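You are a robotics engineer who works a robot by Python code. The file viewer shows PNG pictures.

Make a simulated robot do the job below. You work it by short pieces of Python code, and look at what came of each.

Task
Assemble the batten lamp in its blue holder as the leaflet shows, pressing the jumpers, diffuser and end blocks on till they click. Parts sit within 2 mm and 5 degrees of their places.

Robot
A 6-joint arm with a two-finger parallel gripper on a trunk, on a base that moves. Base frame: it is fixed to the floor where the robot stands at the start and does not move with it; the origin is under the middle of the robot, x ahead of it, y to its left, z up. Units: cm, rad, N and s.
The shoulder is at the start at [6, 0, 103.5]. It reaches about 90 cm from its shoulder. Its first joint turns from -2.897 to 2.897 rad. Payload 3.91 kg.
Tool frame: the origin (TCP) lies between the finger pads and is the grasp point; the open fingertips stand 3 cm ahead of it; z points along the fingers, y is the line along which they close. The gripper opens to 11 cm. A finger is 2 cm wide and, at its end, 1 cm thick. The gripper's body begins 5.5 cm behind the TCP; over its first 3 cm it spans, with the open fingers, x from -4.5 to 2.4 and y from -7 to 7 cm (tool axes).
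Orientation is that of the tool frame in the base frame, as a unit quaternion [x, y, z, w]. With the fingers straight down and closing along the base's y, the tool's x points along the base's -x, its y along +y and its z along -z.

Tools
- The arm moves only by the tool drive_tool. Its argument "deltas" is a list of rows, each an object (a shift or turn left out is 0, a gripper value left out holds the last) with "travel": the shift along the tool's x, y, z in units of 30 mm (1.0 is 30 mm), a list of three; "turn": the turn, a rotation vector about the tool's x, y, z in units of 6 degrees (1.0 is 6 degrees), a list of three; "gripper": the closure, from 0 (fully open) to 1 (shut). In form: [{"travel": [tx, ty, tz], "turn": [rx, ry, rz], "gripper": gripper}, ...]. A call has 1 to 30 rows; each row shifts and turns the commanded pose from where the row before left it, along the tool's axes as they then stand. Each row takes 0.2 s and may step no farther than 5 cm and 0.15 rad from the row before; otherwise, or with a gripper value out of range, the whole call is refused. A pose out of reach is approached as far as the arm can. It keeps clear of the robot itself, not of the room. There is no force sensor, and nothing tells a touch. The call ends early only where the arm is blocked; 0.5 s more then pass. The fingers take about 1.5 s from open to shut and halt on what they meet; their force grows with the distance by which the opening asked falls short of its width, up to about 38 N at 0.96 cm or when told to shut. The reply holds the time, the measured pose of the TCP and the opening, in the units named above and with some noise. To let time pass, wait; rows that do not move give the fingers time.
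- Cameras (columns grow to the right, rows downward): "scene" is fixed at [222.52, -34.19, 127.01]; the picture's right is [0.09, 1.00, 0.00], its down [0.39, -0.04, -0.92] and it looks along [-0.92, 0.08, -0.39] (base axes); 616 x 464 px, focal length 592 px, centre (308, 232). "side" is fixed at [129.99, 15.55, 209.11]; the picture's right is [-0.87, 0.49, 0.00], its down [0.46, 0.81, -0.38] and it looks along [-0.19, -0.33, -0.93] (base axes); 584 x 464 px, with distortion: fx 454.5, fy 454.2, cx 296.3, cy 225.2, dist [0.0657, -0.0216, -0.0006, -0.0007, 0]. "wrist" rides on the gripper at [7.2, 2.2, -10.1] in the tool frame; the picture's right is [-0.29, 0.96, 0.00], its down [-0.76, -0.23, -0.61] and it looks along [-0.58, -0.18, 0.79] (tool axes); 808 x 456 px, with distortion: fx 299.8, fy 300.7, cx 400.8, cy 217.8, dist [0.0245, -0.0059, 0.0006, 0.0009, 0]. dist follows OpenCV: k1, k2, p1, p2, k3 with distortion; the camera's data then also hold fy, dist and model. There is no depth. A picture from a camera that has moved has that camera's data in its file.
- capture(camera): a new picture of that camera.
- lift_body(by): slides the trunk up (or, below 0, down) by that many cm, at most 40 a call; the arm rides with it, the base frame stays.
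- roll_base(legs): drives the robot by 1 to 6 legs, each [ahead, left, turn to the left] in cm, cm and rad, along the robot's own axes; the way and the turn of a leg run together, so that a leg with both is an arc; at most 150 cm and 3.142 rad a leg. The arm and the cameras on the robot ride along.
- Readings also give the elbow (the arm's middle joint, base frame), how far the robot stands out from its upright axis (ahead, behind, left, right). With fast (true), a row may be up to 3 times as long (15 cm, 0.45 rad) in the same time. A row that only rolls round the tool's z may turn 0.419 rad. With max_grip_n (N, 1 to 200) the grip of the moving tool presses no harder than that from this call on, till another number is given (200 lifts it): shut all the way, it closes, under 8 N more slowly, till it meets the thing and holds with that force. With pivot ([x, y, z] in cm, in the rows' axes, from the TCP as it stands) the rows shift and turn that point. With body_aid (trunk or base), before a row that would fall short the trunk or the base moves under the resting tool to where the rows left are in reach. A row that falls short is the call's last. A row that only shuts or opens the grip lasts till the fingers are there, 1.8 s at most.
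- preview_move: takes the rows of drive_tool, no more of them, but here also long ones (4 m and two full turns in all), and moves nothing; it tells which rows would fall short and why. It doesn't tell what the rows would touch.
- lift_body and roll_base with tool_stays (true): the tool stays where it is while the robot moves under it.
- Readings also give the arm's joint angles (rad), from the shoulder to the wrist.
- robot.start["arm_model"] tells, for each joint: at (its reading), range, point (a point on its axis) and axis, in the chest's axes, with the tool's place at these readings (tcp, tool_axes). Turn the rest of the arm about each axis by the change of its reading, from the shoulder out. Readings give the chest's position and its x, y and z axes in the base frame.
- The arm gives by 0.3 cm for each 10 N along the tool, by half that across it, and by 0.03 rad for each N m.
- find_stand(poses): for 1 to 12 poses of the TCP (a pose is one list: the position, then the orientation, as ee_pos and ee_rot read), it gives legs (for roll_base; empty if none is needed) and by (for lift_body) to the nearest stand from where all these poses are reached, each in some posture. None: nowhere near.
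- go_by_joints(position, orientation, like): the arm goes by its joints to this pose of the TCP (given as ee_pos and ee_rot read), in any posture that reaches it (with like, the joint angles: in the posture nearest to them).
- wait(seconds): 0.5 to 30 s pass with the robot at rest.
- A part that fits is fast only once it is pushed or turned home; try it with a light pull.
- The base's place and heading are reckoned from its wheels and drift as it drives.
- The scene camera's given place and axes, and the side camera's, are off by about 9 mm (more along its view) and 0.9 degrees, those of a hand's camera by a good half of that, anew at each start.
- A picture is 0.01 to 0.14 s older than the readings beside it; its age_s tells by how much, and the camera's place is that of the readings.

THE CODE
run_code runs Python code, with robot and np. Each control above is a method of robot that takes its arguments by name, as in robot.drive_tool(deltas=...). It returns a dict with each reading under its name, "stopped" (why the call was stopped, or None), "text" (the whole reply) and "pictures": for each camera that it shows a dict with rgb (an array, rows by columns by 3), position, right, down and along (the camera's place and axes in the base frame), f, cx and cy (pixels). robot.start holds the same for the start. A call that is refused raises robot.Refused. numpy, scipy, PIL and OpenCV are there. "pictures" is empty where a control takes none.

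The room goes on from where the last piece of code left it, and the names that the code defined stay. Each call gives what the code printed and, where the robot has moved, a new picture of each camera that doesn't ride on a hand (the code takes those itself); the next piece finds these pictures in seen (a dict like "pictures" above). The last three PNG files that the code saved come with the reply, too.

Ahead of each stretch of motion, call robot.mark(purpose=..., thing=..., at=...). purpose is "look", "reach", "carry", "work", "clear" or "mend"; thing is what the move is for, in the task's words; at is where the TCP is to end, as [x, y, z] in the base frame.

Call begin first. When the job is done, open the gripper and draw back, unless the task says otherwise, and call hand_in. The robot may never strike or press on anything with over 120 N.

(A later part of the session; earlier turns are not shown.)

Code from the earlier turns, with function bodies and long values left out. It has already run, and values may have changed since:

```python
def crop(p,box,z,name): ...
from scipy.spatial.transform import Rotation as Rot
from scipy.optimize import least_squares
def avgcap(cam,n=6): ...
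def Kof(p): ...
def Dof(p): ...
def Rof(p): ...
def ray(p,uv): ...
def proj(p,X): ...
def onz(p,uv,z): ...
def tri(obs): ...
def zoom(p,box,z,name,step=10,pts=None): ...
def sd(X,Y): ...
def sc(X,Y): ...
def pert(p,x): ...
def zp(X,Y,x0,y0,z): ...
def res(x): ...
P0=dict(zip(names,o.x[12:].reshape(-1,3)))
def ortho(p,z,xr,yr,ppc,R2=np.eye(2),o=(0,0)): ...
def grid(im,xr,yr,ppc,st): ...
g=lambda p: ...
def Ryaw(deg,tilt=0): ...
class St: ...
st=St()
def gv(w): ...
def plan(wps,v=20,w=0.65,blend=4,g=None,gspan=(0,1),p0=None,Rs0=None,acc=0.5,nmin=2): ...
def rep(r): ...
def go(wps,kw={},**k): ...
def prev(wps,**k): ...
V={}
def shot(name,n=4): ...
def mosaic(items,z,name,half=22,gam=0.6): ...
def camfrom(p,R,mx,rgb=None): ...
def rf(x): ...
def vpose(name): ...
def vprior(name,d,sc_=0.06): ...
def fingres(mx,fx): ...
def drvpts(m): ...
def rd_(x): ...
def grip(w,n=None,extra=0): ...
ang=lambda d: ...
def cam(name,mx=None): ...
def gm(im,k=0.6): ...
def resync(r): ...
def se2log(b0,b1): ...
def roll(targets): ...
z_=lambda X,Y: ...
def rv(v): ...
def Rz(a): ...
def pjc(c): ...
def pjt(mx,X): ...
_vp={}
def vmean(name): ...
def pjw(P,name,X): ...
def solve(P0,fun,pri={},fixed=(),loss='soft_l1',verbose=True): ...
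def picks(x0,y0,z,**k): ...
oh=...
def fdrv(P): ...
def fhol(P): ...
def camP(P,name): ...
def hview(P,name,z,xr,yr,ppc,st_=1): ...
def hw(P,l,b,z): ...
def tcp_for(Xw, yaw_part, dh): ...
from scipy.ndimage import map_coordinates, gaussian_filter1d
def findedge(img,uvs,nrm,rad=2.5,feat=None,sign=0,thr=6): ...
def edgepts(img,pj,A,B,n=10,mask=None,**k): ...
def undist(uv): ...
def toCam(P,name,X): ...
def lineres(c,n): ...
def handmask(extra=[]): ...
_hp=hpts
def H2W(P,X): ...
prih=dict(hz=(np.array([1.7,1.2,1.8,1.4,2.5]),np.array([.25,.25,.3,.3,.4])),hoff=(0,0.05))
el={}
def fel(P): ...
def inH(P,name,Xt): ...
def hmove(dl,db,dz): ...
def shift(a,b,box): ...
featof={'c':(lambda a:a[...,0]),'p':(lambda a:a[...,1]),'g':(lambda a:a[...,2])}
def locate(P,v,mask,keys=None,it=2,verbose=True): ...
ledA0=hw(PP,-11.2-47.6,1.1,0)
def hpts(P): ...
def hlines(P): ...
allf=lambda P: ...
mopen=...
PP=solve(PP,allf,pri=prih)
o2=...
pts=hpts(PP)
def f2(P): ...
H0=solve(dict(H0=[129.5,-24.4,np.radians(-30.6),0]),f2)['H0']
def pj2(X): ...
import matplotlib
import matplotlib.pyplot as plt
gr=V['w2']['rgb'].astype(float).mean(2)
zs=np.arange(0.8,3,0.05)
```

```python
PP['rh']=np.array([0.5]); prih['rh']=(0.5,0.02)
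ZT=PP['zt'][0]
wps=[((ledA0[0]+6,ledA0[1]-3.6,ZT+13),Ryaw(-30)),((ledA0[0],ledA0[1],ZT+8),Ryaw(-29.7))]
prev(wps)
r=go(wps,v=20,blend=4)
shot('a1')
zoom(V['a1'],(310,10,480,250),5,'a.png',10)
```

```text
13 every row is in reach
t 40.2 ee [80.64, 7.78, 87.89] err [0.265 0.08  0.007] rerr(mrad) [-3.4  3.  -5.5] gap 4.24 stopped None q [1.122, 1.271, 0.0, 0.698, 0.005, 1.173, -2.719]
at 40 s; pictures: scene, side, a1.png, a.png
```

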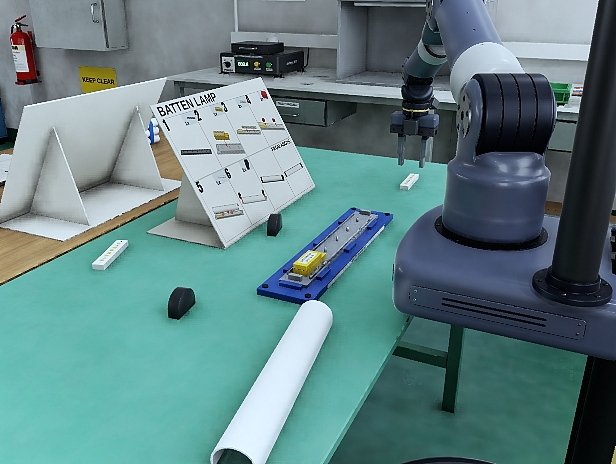

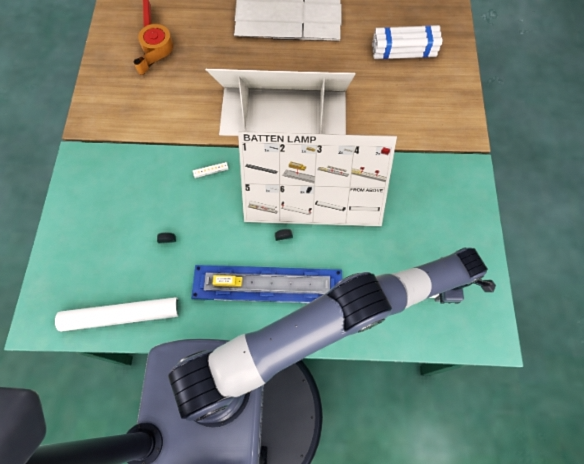

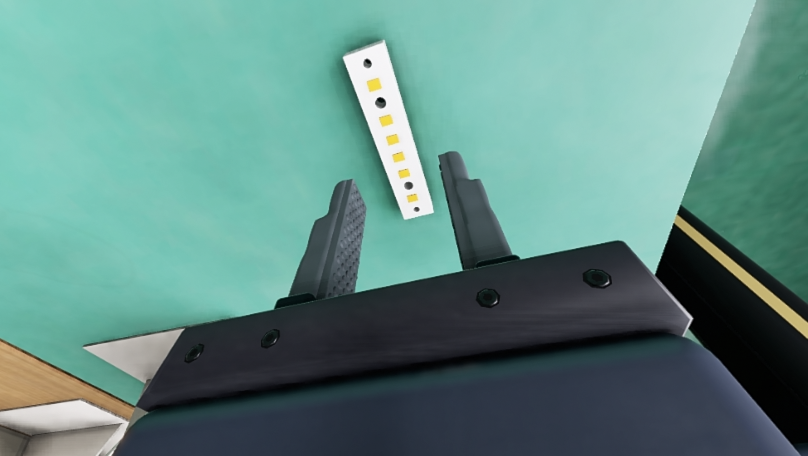

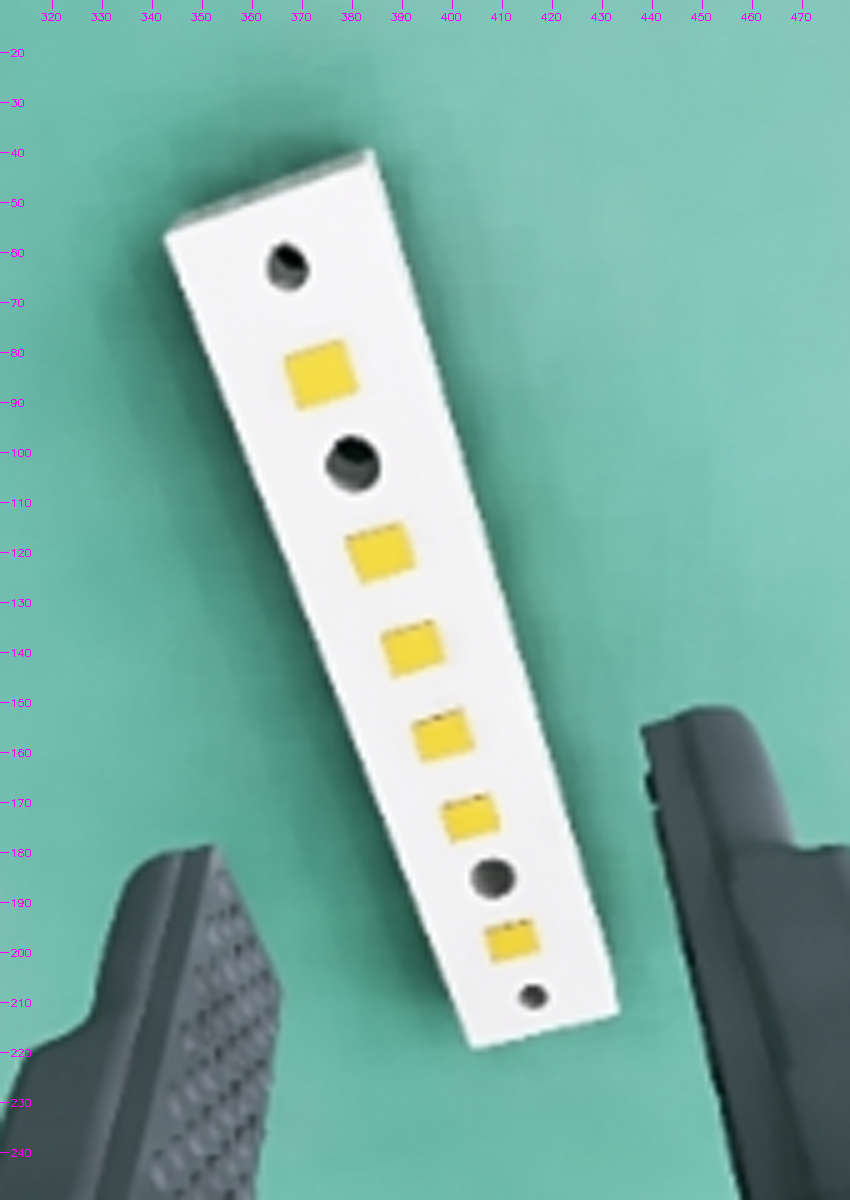

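```python
post=['h1','h2','h3','h4','k1','a1','h6']
def reframe(names,apply=True):
    def f(x):
        r=[]
        for n in names:
            cp,cR,p1,p2,R1,R2=vpose(n); c=Rz(x[3])@(cp-[130,-20,0])+[130,-20,0]+x[:3]; R=Rot.from_euler('z',x[3])*cR
            r+=[(c-p1)/0.09,(c-p2)/0.12,[(R*R1.inv()).as_rotvec()[2]/0.003,(R*R2.inv()).as_rotvec()[2]/0.003]]
        return np.concatenate(r)
    o=least_squares(f,np.zeros(4)); print(o.x,o.cost,len(o.fun)); return o.x
x=reframe(post)
tf=lambda p,R:(Rz(x[3])@(p-[130,-20,0])+[130,-20,0]+x[:3],Rot.from_euler('z',x[3])*R)
for n in post+['h5']: V[n]['cmd']=tf(*V[n]['cmd'])
st.p,st.R=tf(st.p,st.R); _vp.clear()
PP=solve(PP,allf,pri=prih,verbose=False); print(PP['mx'],PP['H'],np.degrees(PP['H'][2]),PP['zt'],PP['hz'])
def ledpts(m):
    L,W,H,jh=m; a=L/2;b=W/2
    return dict(A=(a,b,H),B=(a,-b,H),C=(-a,-b,H),D=(-a,b,H),A0=(a,b,0),B0=(a,-b,0),j1=(jh,0,H),j2=(-jh,0,H),p1=(2.8,0,H),p2=(-2.8,0,H))
ol={'a1':picks(310,10,5,A=(162,236),B=(375,157),C=(622,1014),D=(471,1050),B0=(371,147),j1=(287,267),p1=(353,463),p2=(493,878),j2=(533,996))}
def fled(P,views,key):
    r=[];pts=ledpts(P['ml']);q=P[key]
    for v in views:
        X=np.array([pts[k] for k in ol[v]])@Rz(q[2]).T+[q[0],q[1],P['zt'][0]]
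        r.append((pjw(P,v,X)-list(ol[v].values()))/0.3)
    return r
PP.update(ml=np.array([10.9,2.2,1.06,4.8]),LA=np.array([80.4,7.7,np.radians(150)]),v_a1=np.zeros(6))
Q=solve(PP,lambda P:fled(P,['a1'],'LA')+[(P['ml'][2]-1.06)/0.1],fixed=[k for k in PP if k not in('ml','LA','v_a1')]); print(np.degrees(Q['LA'][2])-180,st.p)
```

```text
[ 0.078  0.003  0.003 -0.004] 16.78449896080297 56
[ 0.48  -0.022 -0.134 -0.009 -0.009 -0.006] [129.908 -24.05   -0.553] -31.679481518396663 [79.887] [1.828 1.098 1.823 1.391 2.627]
cost 8.7 n 25 par 13
ml [11.003  2.247  1.033  4.854] +- [0.051 0.024 0.07  0.023]
LA [80.359  7.809  2.626] +- [0.056 0.057 0.002]
v_a1 [-0.    -0.    -0.026  0.     0.    -0.   ] +- [0.05  0.05  0.05  0.002 0.002 0.002]
-29.564583071979143 [80.578  7.923 87.886]
at 40 s; pictures: none, as the robot has not moved
```

```python
PP=Q; q=PP['LA']; Rt=Ryaw(np.degrees(q[2])-180)
robot.mark(purpose='reach',thing='LED board',at=[q[0],q[1],ZT+3.6])
r=go([((q[0],q[1],ZT+5.5),Rt),((q[0],q[1],ZT+3.6),Rt)],v=7,blend=1,g=gv(3.8))
shot('a2'); PP['v_a2']=np.zeros(6)
X=np.array(list(ledpts(PP['ml']).values()))@Rz(q[2]).T+[q[0],q[1],ZT]
zoom(V['a2'],(310,40,480,280),5,'a.png',10,pjw(PP,'a2',X))
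```

```text
t 42.1 ee [80.34, 7.75, 83.4] err [-0.019 -0.059 -0.083] rerr(mrad) [-3.4  3.   2.3] gap 3.82 stopped None q [1.121, 1.356, 0.0, 0.663, 0.007, 1.119, -2.73]
at 42 s; pictures: scene, side, a2.png, a.png
```

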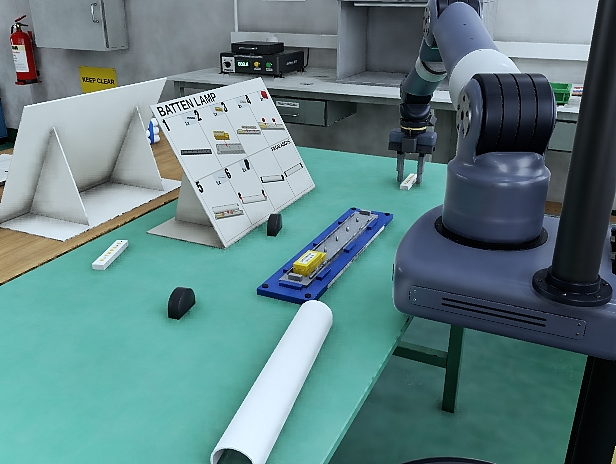

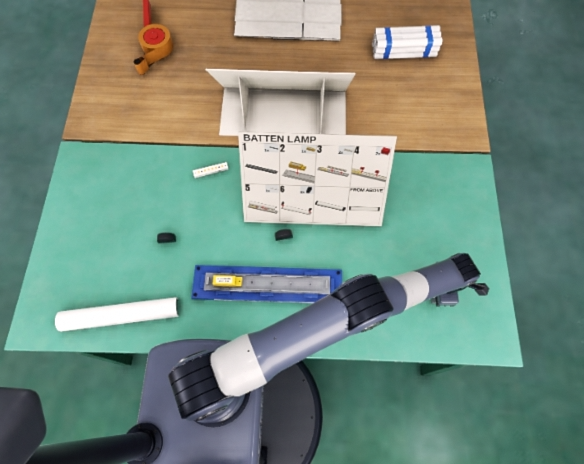

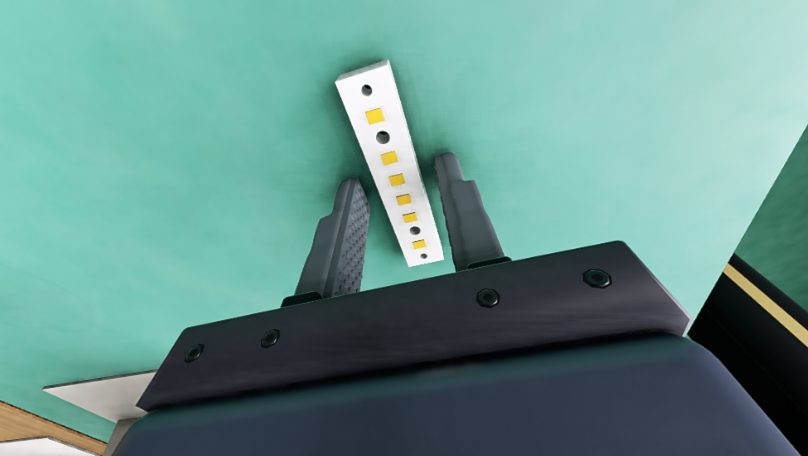

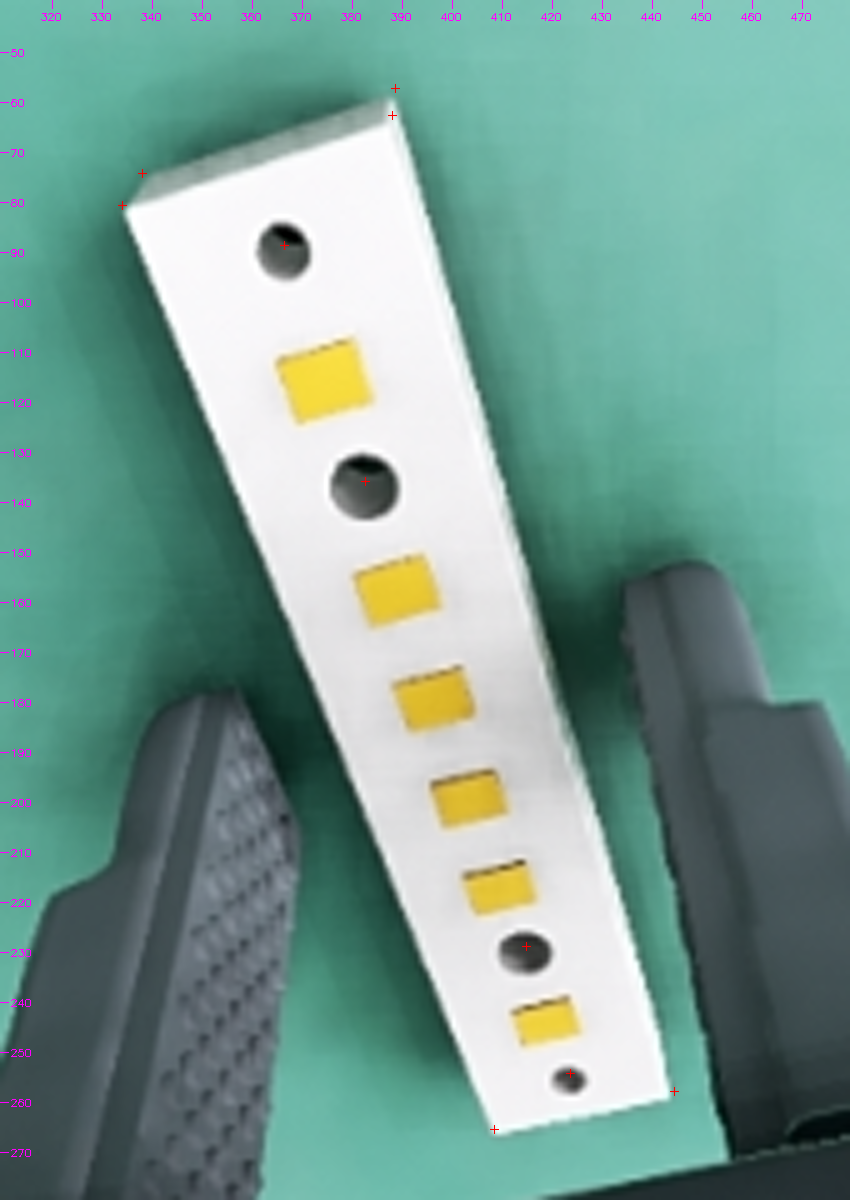

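```python
r=grip(0,25)
shot('a3'); PP['v_a3']=np.zeros(6)
zoom(V['a3'],(320,50,460,275),5.5,'a.png',10)
```

```text
t 43.2 ee [80.35, 7.76, 83.42] err [-0.009 -0.049 -0.063] rerr(mrad) [-6.3 -0.4  4.2] gap 2.07 stopped None q [1.121, 1.358, 0.0, 0.658, 0.007, 1.127, -2.73]
at 43 s; pictures: scene, side, a3.png, a.png
```

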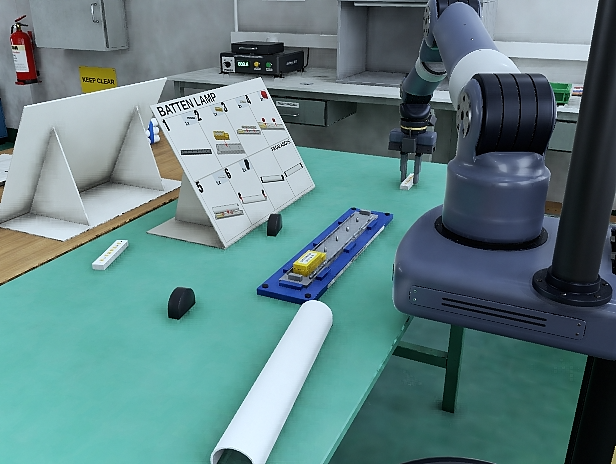

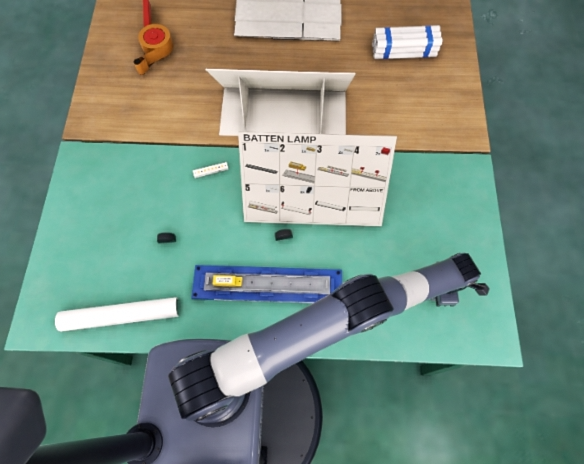

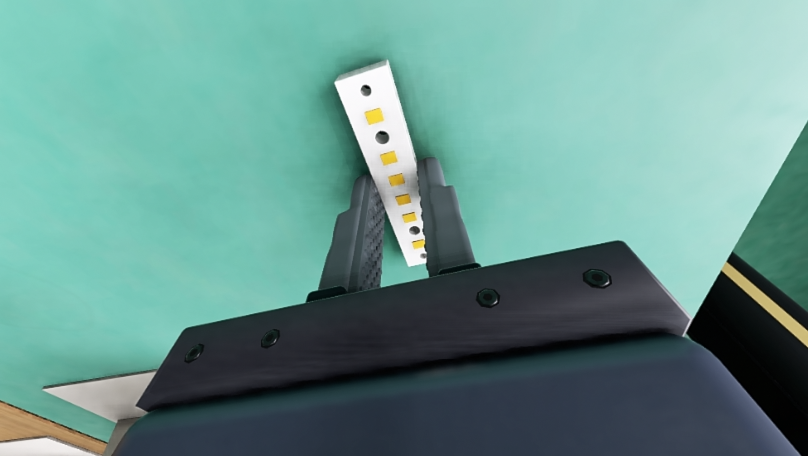

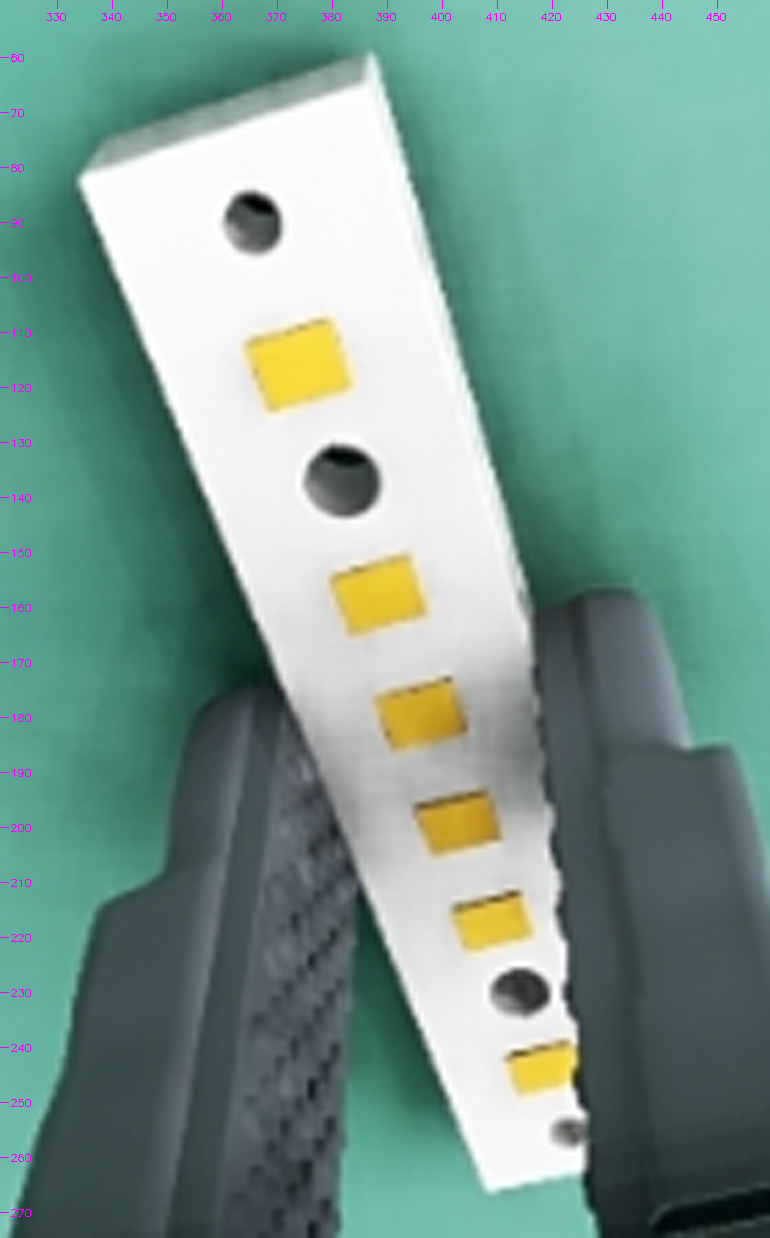

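```python
ol['a2']=picks(310,40,5,A=(123,210),B=(392,122),C=(673,1098),D=(495,1135),B0=(394,97),A0=(145,175),j1=(284,251),p1=(365,487),p2=(525,953),j2=(569,1080))
olh=picks(320,50,5.5,A=(77,180),B=(370,81),D=(488,1194),B0=(373,50),A0=(102,139),j1=(253,223),p1=(343,481),p2=(520,992),j2=(569,1132))
F180=np.diag([1.,-1,-1])
def inhand(d,X): return np.atleast_2d(X)@rv(d[3:]).T@F180+d[:3]
def fledh(P,obs,key):
    pts=ledpts(P['ml']); return [(pjt(P['mx'],inhand(P[key],[pts[k] for k in obs]))-list(obs.values()))/0.3,P[key][3:5]/0.004]
PP['lhA']=np.array([0,0,3.6,0,0,0.])
allf0=allf
allf=lambda P:allf0(P)+fled(P,['a1','a2'],'LA')+fledh(P,olh,'lhA')+[(P['ml'][2]-P['md'][4])/0.02,(P['ml'][0]-11)/0.05]
PP=solve(PP,allf,pri=prih,verbose=False)
for k in('mx','ml','lhA','zt','H','hz','pins','pin2','md','dh','v_a1','v_a2'): print(k,PP[k].round(4))
l1=PP['pins'][2]-PP['pin2'][0]/2
pL,Rt=tcp_for(hw(PP,l1,0,PP['hz'][0]),PP['H'][2]+np.pi,PP['lhA']); print(pL)
robot.mark(purpose='carry',thing='LED board',at=pL.tolist())
r=go([(st.p+[0.6,-0.4,7],None),(pL+hmove(-5,0,7),Rt),(pL+[0,0,4],Rt),(pL+[0,0,1.7],Rt)],v=18,blend=4)
shot('a4')
mled=handmask([[(329,80),(390,54),(420,152),(443,152),(462,185),(486,262),(300,300),(332,208),(352,172),(362,168)]])
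Q,E=locate(PP,'a4',mled)
Xl=inhand(PP['lhA'],[[2.8,0,0],[0,0,0],[-2.8,0,0]]); print(inH(Q,'a4',Xl),l1,Q['v_a4'])
zoom(V['a4'],(270,0,520,290),4,'a.png',10,np.vstack(list(E.values())))
```

```text
mx [ 0.466 -0.024 -0.139 -0.009 -0.008 -0.006]
ml [10.987  2.213  1.092  4.849]
lhA [-0.028 -0.006  3.576 -0.001  0.001 -0.002]
zt [79.89]
H [129.903 -24.046  -0.553]
hz [1.82  1.086 1.812 1.373 2.619]
pins [ 3.19  -1.194 -6.776]
pin2 [ 5.605 11.078  1.1  ]
md [6.172 2.565 2.    1.81  1.083 4.26  4.617 1.622]
dh [ 0.005 -0.019  4.118  0.     0.004  0.001]
v_a1 [ 0.012 -0.013  0.006  0.    -0.    -0.001]
v_a2 [-0.012  0.013 -0.018  0.     0.     0.001]
[121.731 -18.996  85.285]
t 47.9 ee [121.76, -18.98, 86.99] err [0.029 0.016 0.005] rerr(mrad) [0.  0.  1.7] gap 2.07 stopped None q [0.279, 0.71, 0.0, 2.079, 0.0, 0.351, -1.848]
a4 {'cF': (4, np.float64(0.11), np.float64(0.07)), 'cB': (5, np.float64(-0.01), np.float64(0.05)), 'pF': (9, np.float64(0.13), np.float64(0.67)), 'pB': (6, np.float64(-0.03), np.float64(0.09)), 'gFM': (5, np.float64(-0.06), np.float64(0.05)), 'gBM': (5, np.float64(-0.07), np.float64(0.15))}
[[-12.313   0.025   3.631]
 [ -9.513   0.026   3.636]
 [ -6.713   0.026   3.642]] -9.578420913952476 [ 0.057 -0.022  0.096 -0.    -0.    -0.   ]
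at 48 s; pictures: scene, side, a4.png, a.png
```

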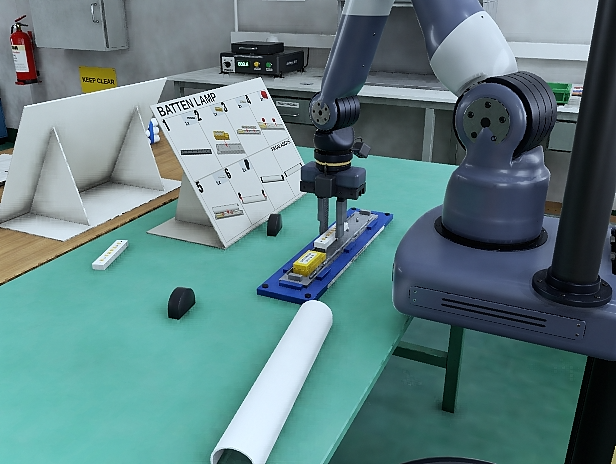

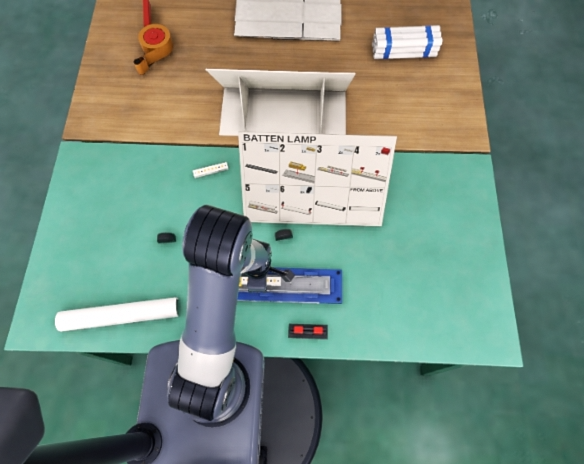

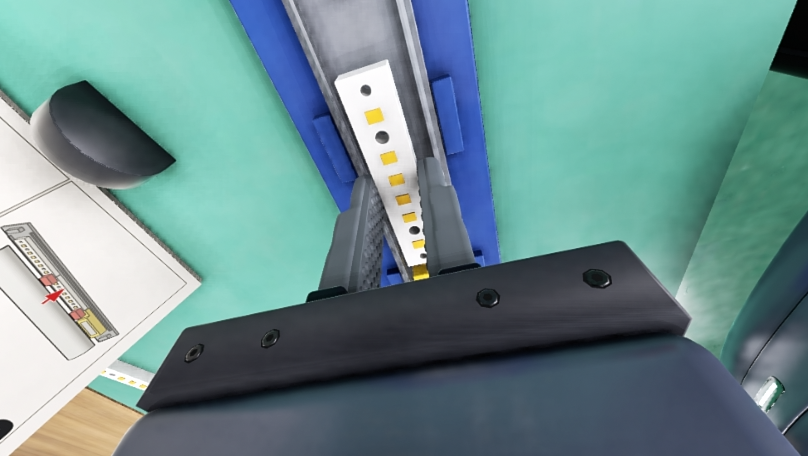

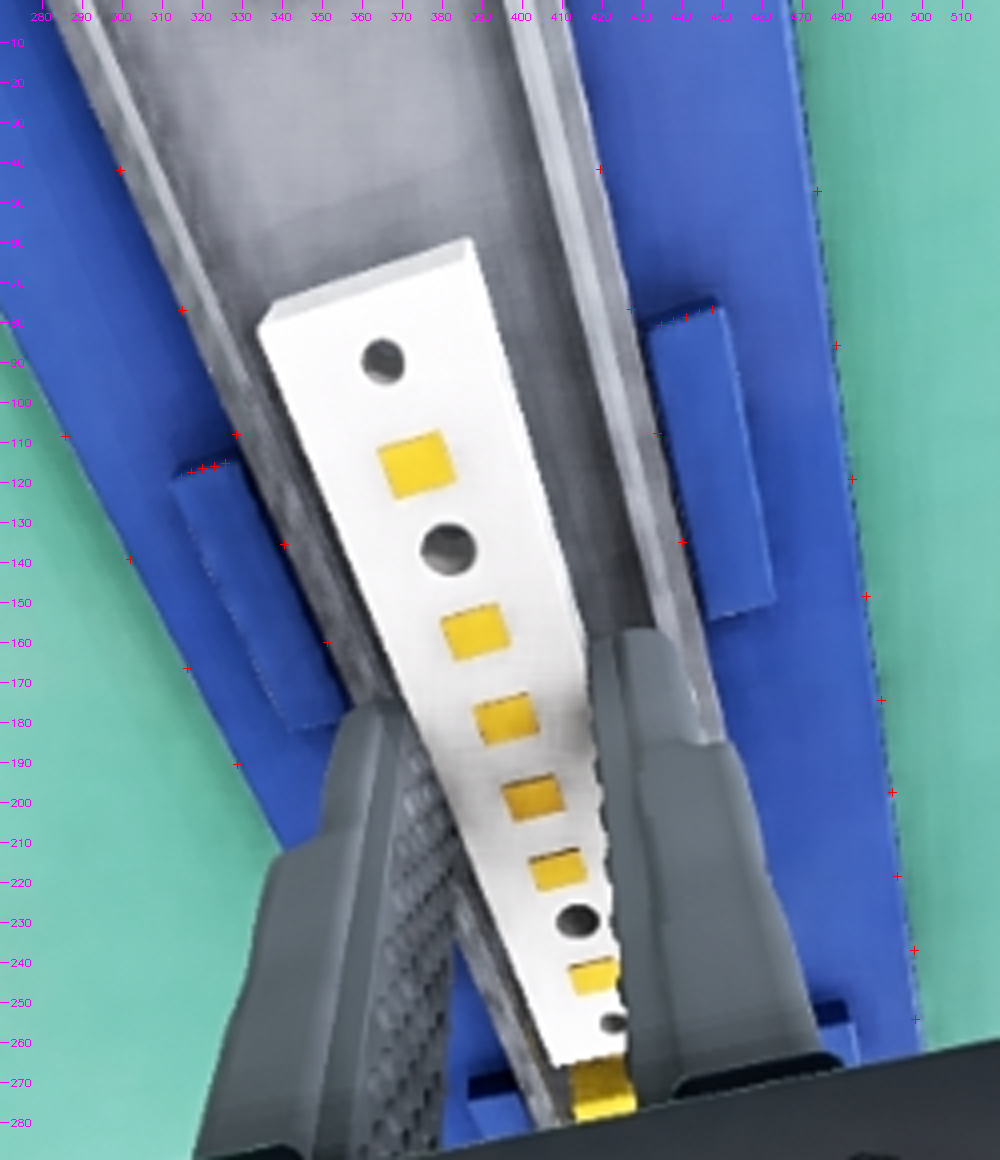

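```python
def locate(P,v,mask,keys=None,it=2,verbose=True):
    P=dict(P); P.setdefault('v_'+v,np.zeros(6)); L=hlines(P)
    for i in range(it):
        E={}
        for k,(A,B) in L.items():
            if keys and k not in keys: continue
            e=edgepts(V[v]['rgb'],lambda X:pjw(P,v,H2W(P,X)),A,B,n=(5 if k[0]=='g' else (16 if k=='pE' else 70)),mask=mask,rad=3.5 if i==0 else 1.75,feat=featof[k[0]])
            if len(e)>1: E[k]=e
        En={k:undist(e) for k,e in E.items()}
        f=lambda Q:[lineres(toCam(Q,v,H2W(Q,L[k])),n)/(0.8 if k=='pF' else 0.4) for k,n in En.items()]
        P=solve(P,f,pri={'v_'+v:(0,np.array([.15,.15,.15,.002,.002,.004]))},fixed=[k for k in P if k!='v_'+v],verbose=False)
    if verbose: print(v,' '.join('%s:%d,%.2f,%.2f'%(k,len(r_),r_.mean()*.4,r_.std()*.4) for k,r_ in zip(En,f(P))))
    return P,E
ledboxes=[(355,80,380,100),(375,146,402,170),(398,207,418,226)]
print([shift('a3','a4',b) for b in ledboxes])
Q,E=locate(PP,'a4',mled); c=inH(Q,'a4',Xl); print(c)
dl=l1-c[1,0]; db=-c[1,1]; dz=PP['hz'][0]-c[1,2]; dy=-(c[2,1]-c[0,1])/5.6; print(dl,db,dz,dy)
p0=st.p.copy(); Rt=Rot.from_euler('z',dy)*st.R
r=go([(p0+hmove(dl,db,-.45),Rt),(p0+hmove(dl,db,dz+.4),Rt)],v=2.5,blend=0.3,acc=0.3)
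shot('a5'); print([shift('a4','a5',b) for b in ledboxes])
Q,E=locate(PP,'a5',mled); print(inH(Q,'a5',Xl))
```

```text
[(array([-0.18,  0.05]), 0.975), (array([ 0.15, -0.18]), 0.942), (array([-0.08, -0.15]), 0.975)]
a4 cF:14,0.08,0.17 cB:16,0.03,0.08 pF:26,-0.04,0.25 pB:18,-0.05,0.11 gFM:5,-0.03,0.05 gBM:5,-0.03,0.15
[[-12.312   0.027   3.629]
 [ -9.512   0.025   3.633]
 [ -6.712   0.024   3.637]]
-0.06681353411496715 -0.025225359655041413 -1.8135029605656274 0.0004814217385199459
t 49.4 ee [121.71, -19.03, 85.54] err [ 0.049 -0.048 -0.032] rerr(mrad) [0.5 1.9 1.2] gap 2.07 stopped None q [0.281, 0.761, 0.0, 2.072, 0.0, 0.305, -1.852]
[(array([ 0.04, -0.09]), 0.977), (array([ 0.02, -0.03]), 0.995), (array([ 0.04, -0.08]), 0.996)]
a5 cF:13,0.02,0.18 cB:16,0.02,0.07 pF:24,1.55,7.63 pB:19,-2.66,11.34 gFM:5,-0.01,0.07 gBM:5,-0.01,0.12
[[-12.358   0.003   2.154]
 [ -9.558   0.002   2.151]
 [ -6.758   0.002   2.149]]
at 49 s; pictures: scene, side, a5.png
```

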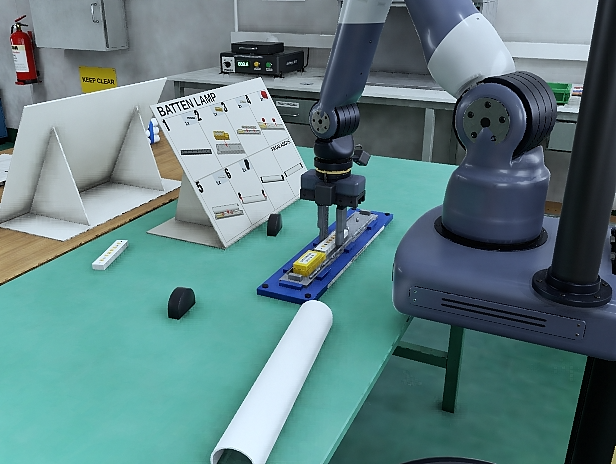

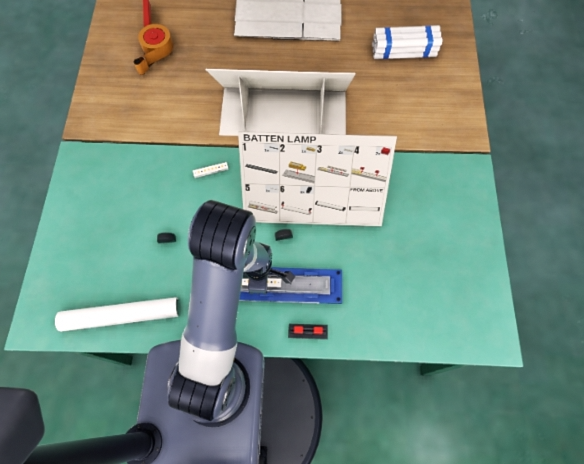

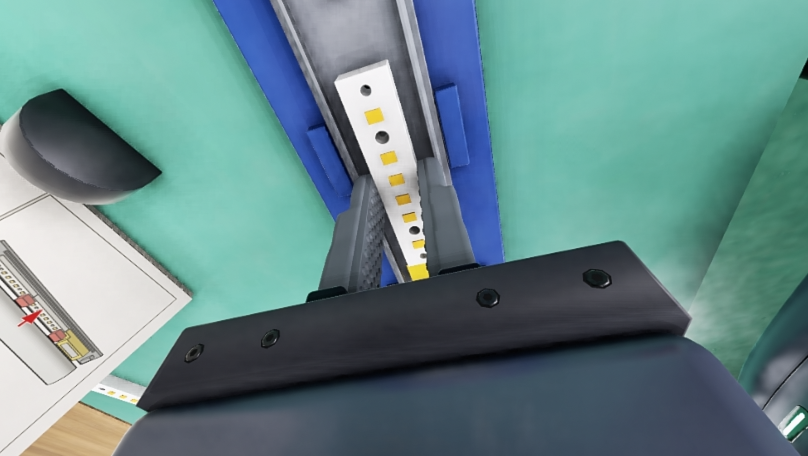

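```python
_pjc=pjc
def pjc(c):
    uv=_pjc(c); bad=(c[:,2]<0.5)|(np.hypot(c[:,0],c[:,1])>2.2*np.abs(c[:,2])); uv[bad]=-999+np.arange(bad.sum())[:,None]*0; return uv
np.seterr(all='ignore')
r=go([(st.p+[0,0,-0.39],None)],v=2,acc=0.2)
shot('a6'); print([shift('a4','a6',b) for b in ledboxes])
Q,E=locate(PP,'a6',mled); print(inH(Q,'a6',Xl))
zoom(V['a6'],(290,40,500,290),4.5,'a.png',10)
```

```text
t 49.9 ee [121.71, -18.99, 85.31] err [ 0.049 -0.008  0.128] rerr(mrad) [0.  0.  1.2] gap 2.07 stopped None q [0.281, 0.77, 0.0, 2.07, 0.0, 0.298, -1.852]
[(array([ 0.  , -0.11]), 0.977), (array([ 0.03, -0.03]), 0.993), (array([ 0.03, -0.07]), 0.995)]
a6 cF:13,0.05,0.22 cB:16,-0.01,0.09 pF:24,-0.02,0.11 pB:19,-0.01,0.10 gFM:5,-0.02,0.11 gBM:5,-0.01,0.07
[[-12.366   0.031   1.86 ]
 [ -9.566   0.031   1.863]
 [ -6.766   0.03    1.867]]
at 50 s; pictures: scene, side, a6.png, a.png
```

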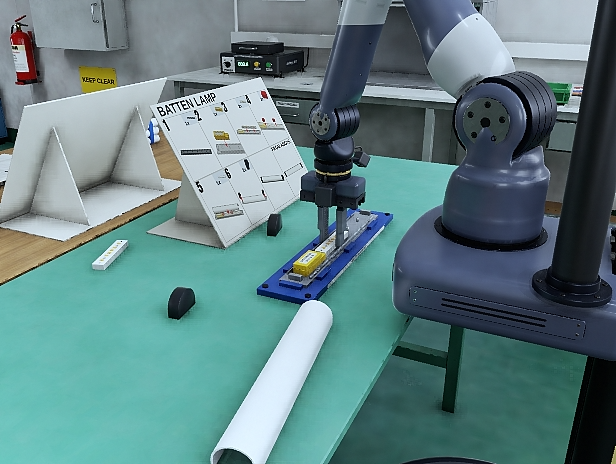

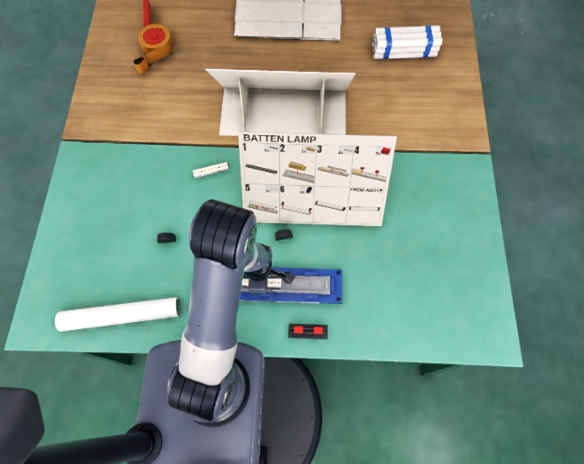

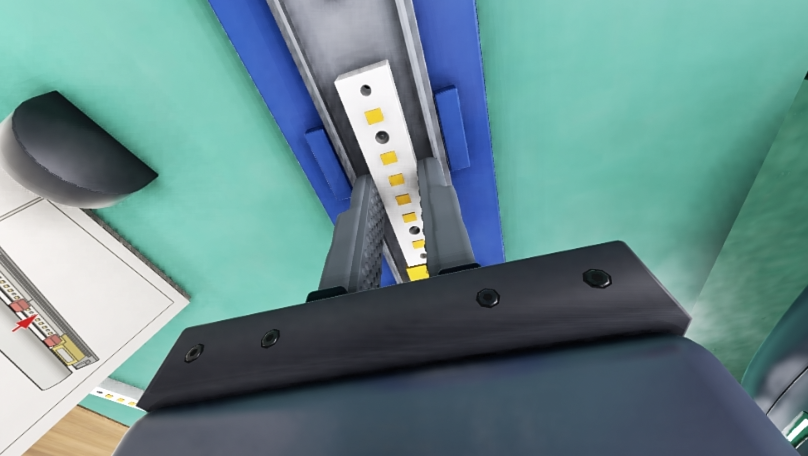

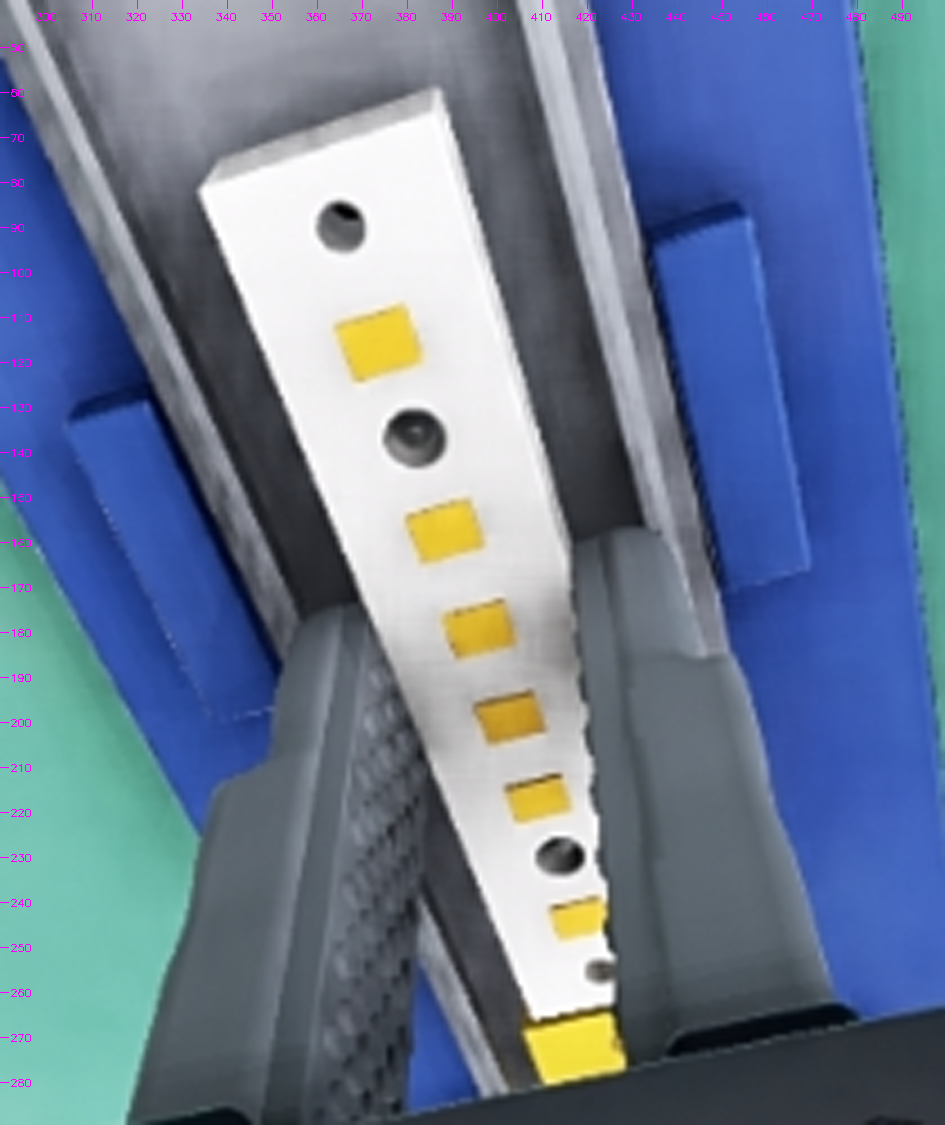

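```python
def toH(X): return (np.atleast_2d(X)-[PP['H'][0],PP['H'][1],PP['zt'][0]])@Rz(PP['H'][2])
H1=camP(PP,'h1'); H2=camP(PP,'h2')
B=onz(H1,[zp(702,1046,0,0,4),zp(984,1154,0,0,4)],ZT+1.09); print(B,np.linalg.norm(B[1]-B[0]),ang(B[1]-B[0]),toH(B.mean(0)))
print('leaf BL',toH(onz(H1,zp(868,566,0,0,4),ZT)),'foot',toH(onz(H1,zp(615,1196,0,0,4),ZT)))
def old2H(X): # start frame -> holder frame, via the four screws
    c=np.mean([P0['scr%d'%i] for i in(1,2,3,4)],0); d=P0['scr1']+P0['scr2']-P0['scr3']-P0['scr4']
    return (X-c)@Rz(np.arctan2(d[1],d[0]))+[PP['lc'][1],0,1.4]
for k in('leafBL','leafTL','ledB','endA','endB','j1','j2'): print(k,old2H(P0[k]))
print('shoulder',toH([146.89+6*np.cos(-2.118),6.57+6*np.sin(-2.118),110.5]))
zoom(gm(seen['scene']['rgb']),(280,80,390,250),7,'a.png',10)
```

```text
[[113.735 -59.077  80.973]
 [123.072 -61.293  80.973]] 9.597105958795066 -13.350149788424776 [[  9.191 -36.794   1.083]]
leaf BL [[ -2.808 -19.612  -0.007]] foot [[  7.739 -50.309  -0.007]]
leafBL [ -2.892 -19.35    0.229]
leafTL [ -2.739 -34.289  26.378]
ledB [  9.224 -37.098   0.687]
endA [-15.207 -14.944   3.559]
endB [ 19.227 -13.049   3.432]
j1 [-20.451  13.006   3.086]
j2 [-25.817  13.07    3.014]
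shoulder [[-1.587 28.975 30.61 ]]
at 50 s; pictures: a.png
```

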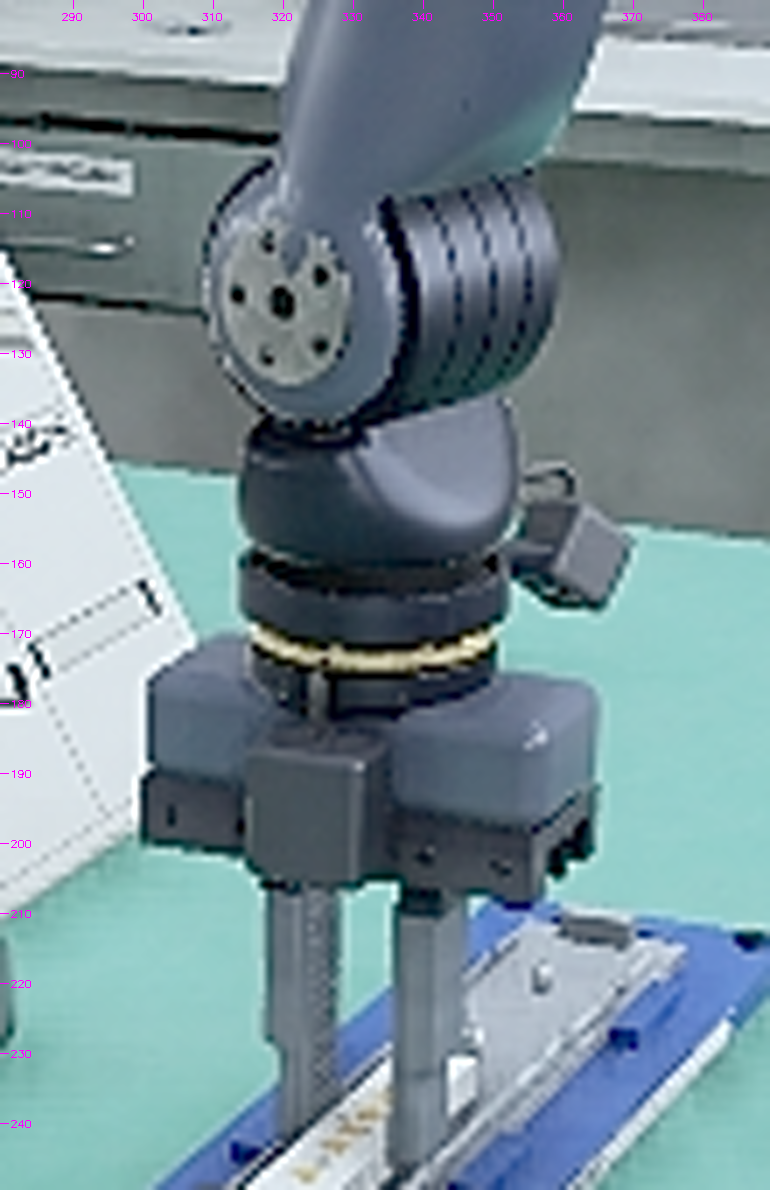

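```python
robot.mark(purpose='clear',thing='LED board',at=(st.p+[0,0,4]).tolist())
st.g=gv(3.3); r=robot.drive_tool(deltas=[{'gripper':st.g},{'travel':[0,0,-0.05]}]); st.p=st.p+st.R.apply([0,0,-0.15]); rep(r)
shot('a7')
cB=B.mean(0); RB=Ryaw(-13.35)
wps=[(st.p+[0,0,4.5],None),(hw(PP,11,-14,11),Ryaw(-22)),(hw(PP,13.5,-32,9),RB),(hw(PP,10.0,-36.5,7.2),RB)]
prev(wps+[((cB[0],cB[1],ZT+3.6),RB)],v=25)
robot.mark(purpose='reach',thing='LED board',at=[cB[0],cB[1],ZT+3.6])
r=go(wps,v=18,blend=4,g=gv(4.2),gspan=(0.2,0.6))
shot('b1')
zoom(V['b1'],(300,0,470,240),5,'a.png',10)
```

```text
t 50.9 ee [121.76, -18.92, 85.51] err [0.099 0.062 0.178] rerr(mrad) [ 1.9 -0.5  1.2] gap 3.26 stopped None q [0.281, 0.768, 0.0, 2.07, -0.002, 0.302, -1.848]
14 every row is in reach
t 54.8 ee [119.56, -60.42, 87.14] err [ 0.313 -0.06   0.05 ] rerr(mrad) [-2.   0.2 -1.6] gap 4.21 stopped None q [-0.169, 1.382, 0.0, 0.483, 0.002, 1.274, -1.716]
at 55 s; pictures: scene, side, a7.png, b1.png, a.png
```

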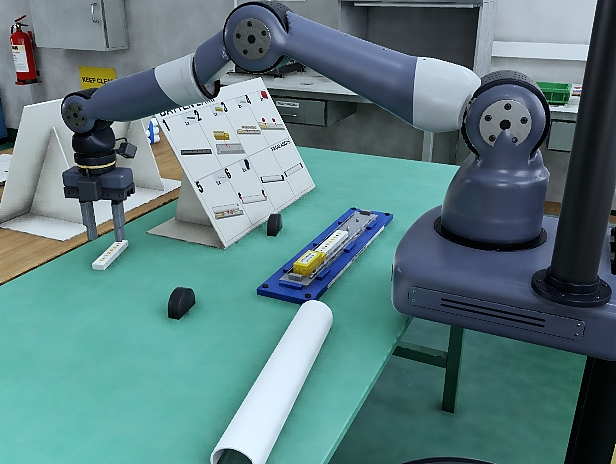

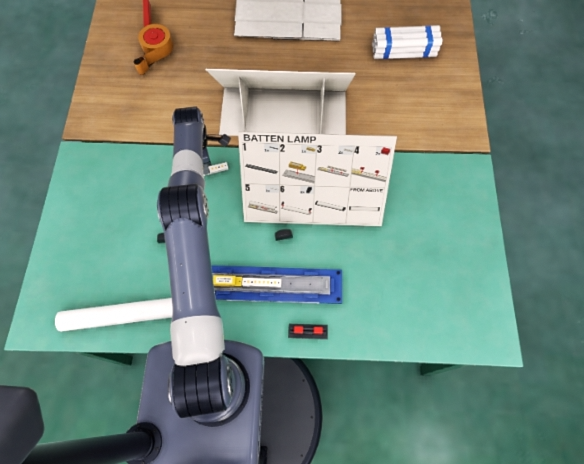

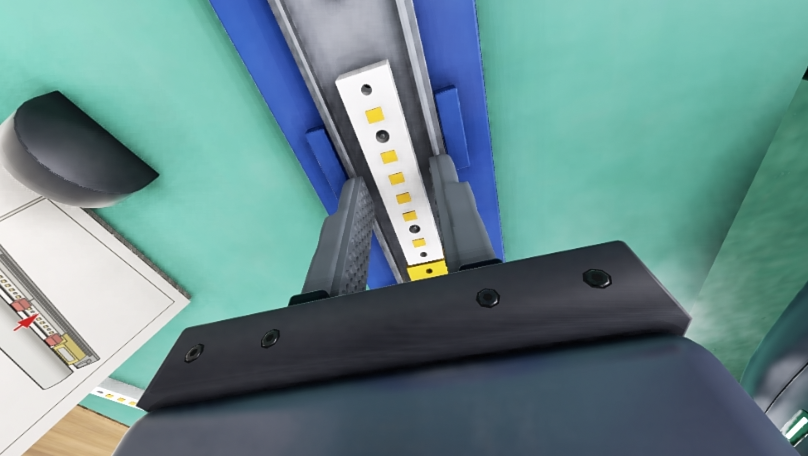

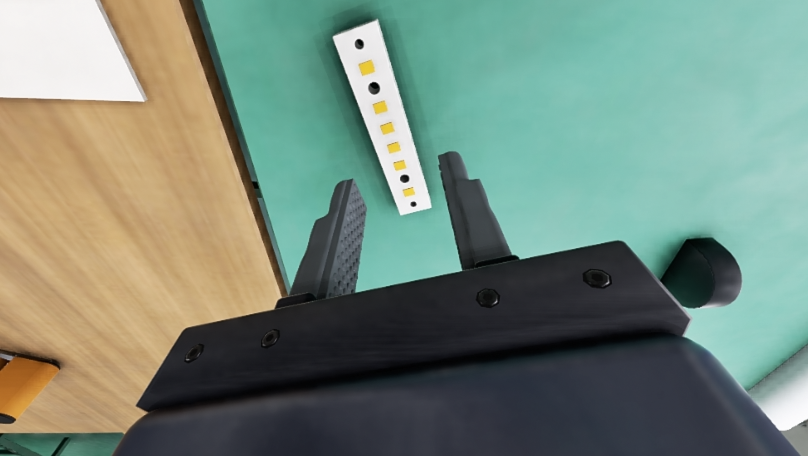

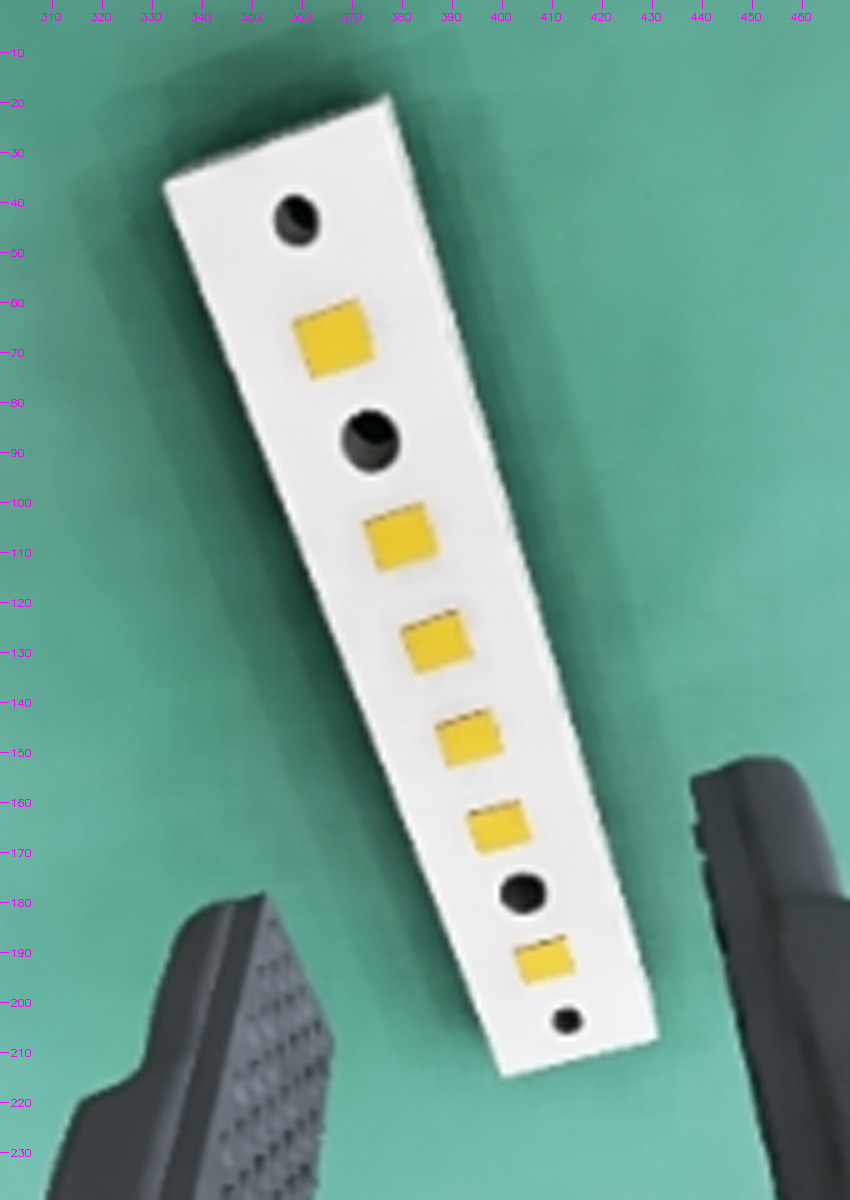

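```python
ol['b1']=picks(300,0,5,A=(162,185),B=(386,98),C=(660,1039),D=(503,1078),j1=(297,220),p1=(371,441),p2=(523,893),j2=(567,1020))
PP.update(LB=np.array([cB[0],cB[1],np.radians(166.6)]),v_b1=np.zeros(6))
PP=solve(PP,lambda P:fled(P,['b1'],'LB'),fixed=[k for k in PP if k not in('LB','v_b1')])
print(vpose('b1')[0],vpose('b1')[2],vpose('b1')[3],vmean('b1')[0],np.degrees(PP['LB'][2])-180)
q=PP['LB']; Rt=Ryaw(np.degrees(q[2])-180); e=(vmean('b1')[0]-st.p)*[.7,.7,0]
r=go([(np.array([q[0],q[1],ZT+5.3])-e,Rt),(np.array([q[0],q[1],ZT+3.6])-e,Rt)],v=6,blend=1,g=gv(3.8))
shot('b2'); PP['v_b2']=np.zeros(6)
zoom(V['b2'],(310,40,480,280),5,'a.png',10,pjt(PP['mx'],inhand(PP['lhA'],list(ledpts(PP['ml']).values()))))
```

```text
cost 4.1 n 22 par 9
LB [118.164 -60.249   2.913] +- [0.051 0.051 0.002]
v_b1 [-0.    -0.     0.044 -0.    -0.     0.   ] +- [0.05  0.05  0.024 0.002 0.002 0.002]
[119.247 -60.36   87.09 ] [119.56 -60.42  87.14] [119.447 -60.263  87.14 ] [119.359 -60.361  87.11 ] -13.127876719093706
t 57.2 ee [118.24, -60.36, 83.6] err [ 0.154 -0.112  0.117] rerr(mrad) [ 0.   0.  -1.5] gap 3.74 stopped None q [-0.152, 1.461, 0.0, 0.424, 0.0, 1.257, -1.74]
at 57 s; pictures: scene, side, b2.png, a.png
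```

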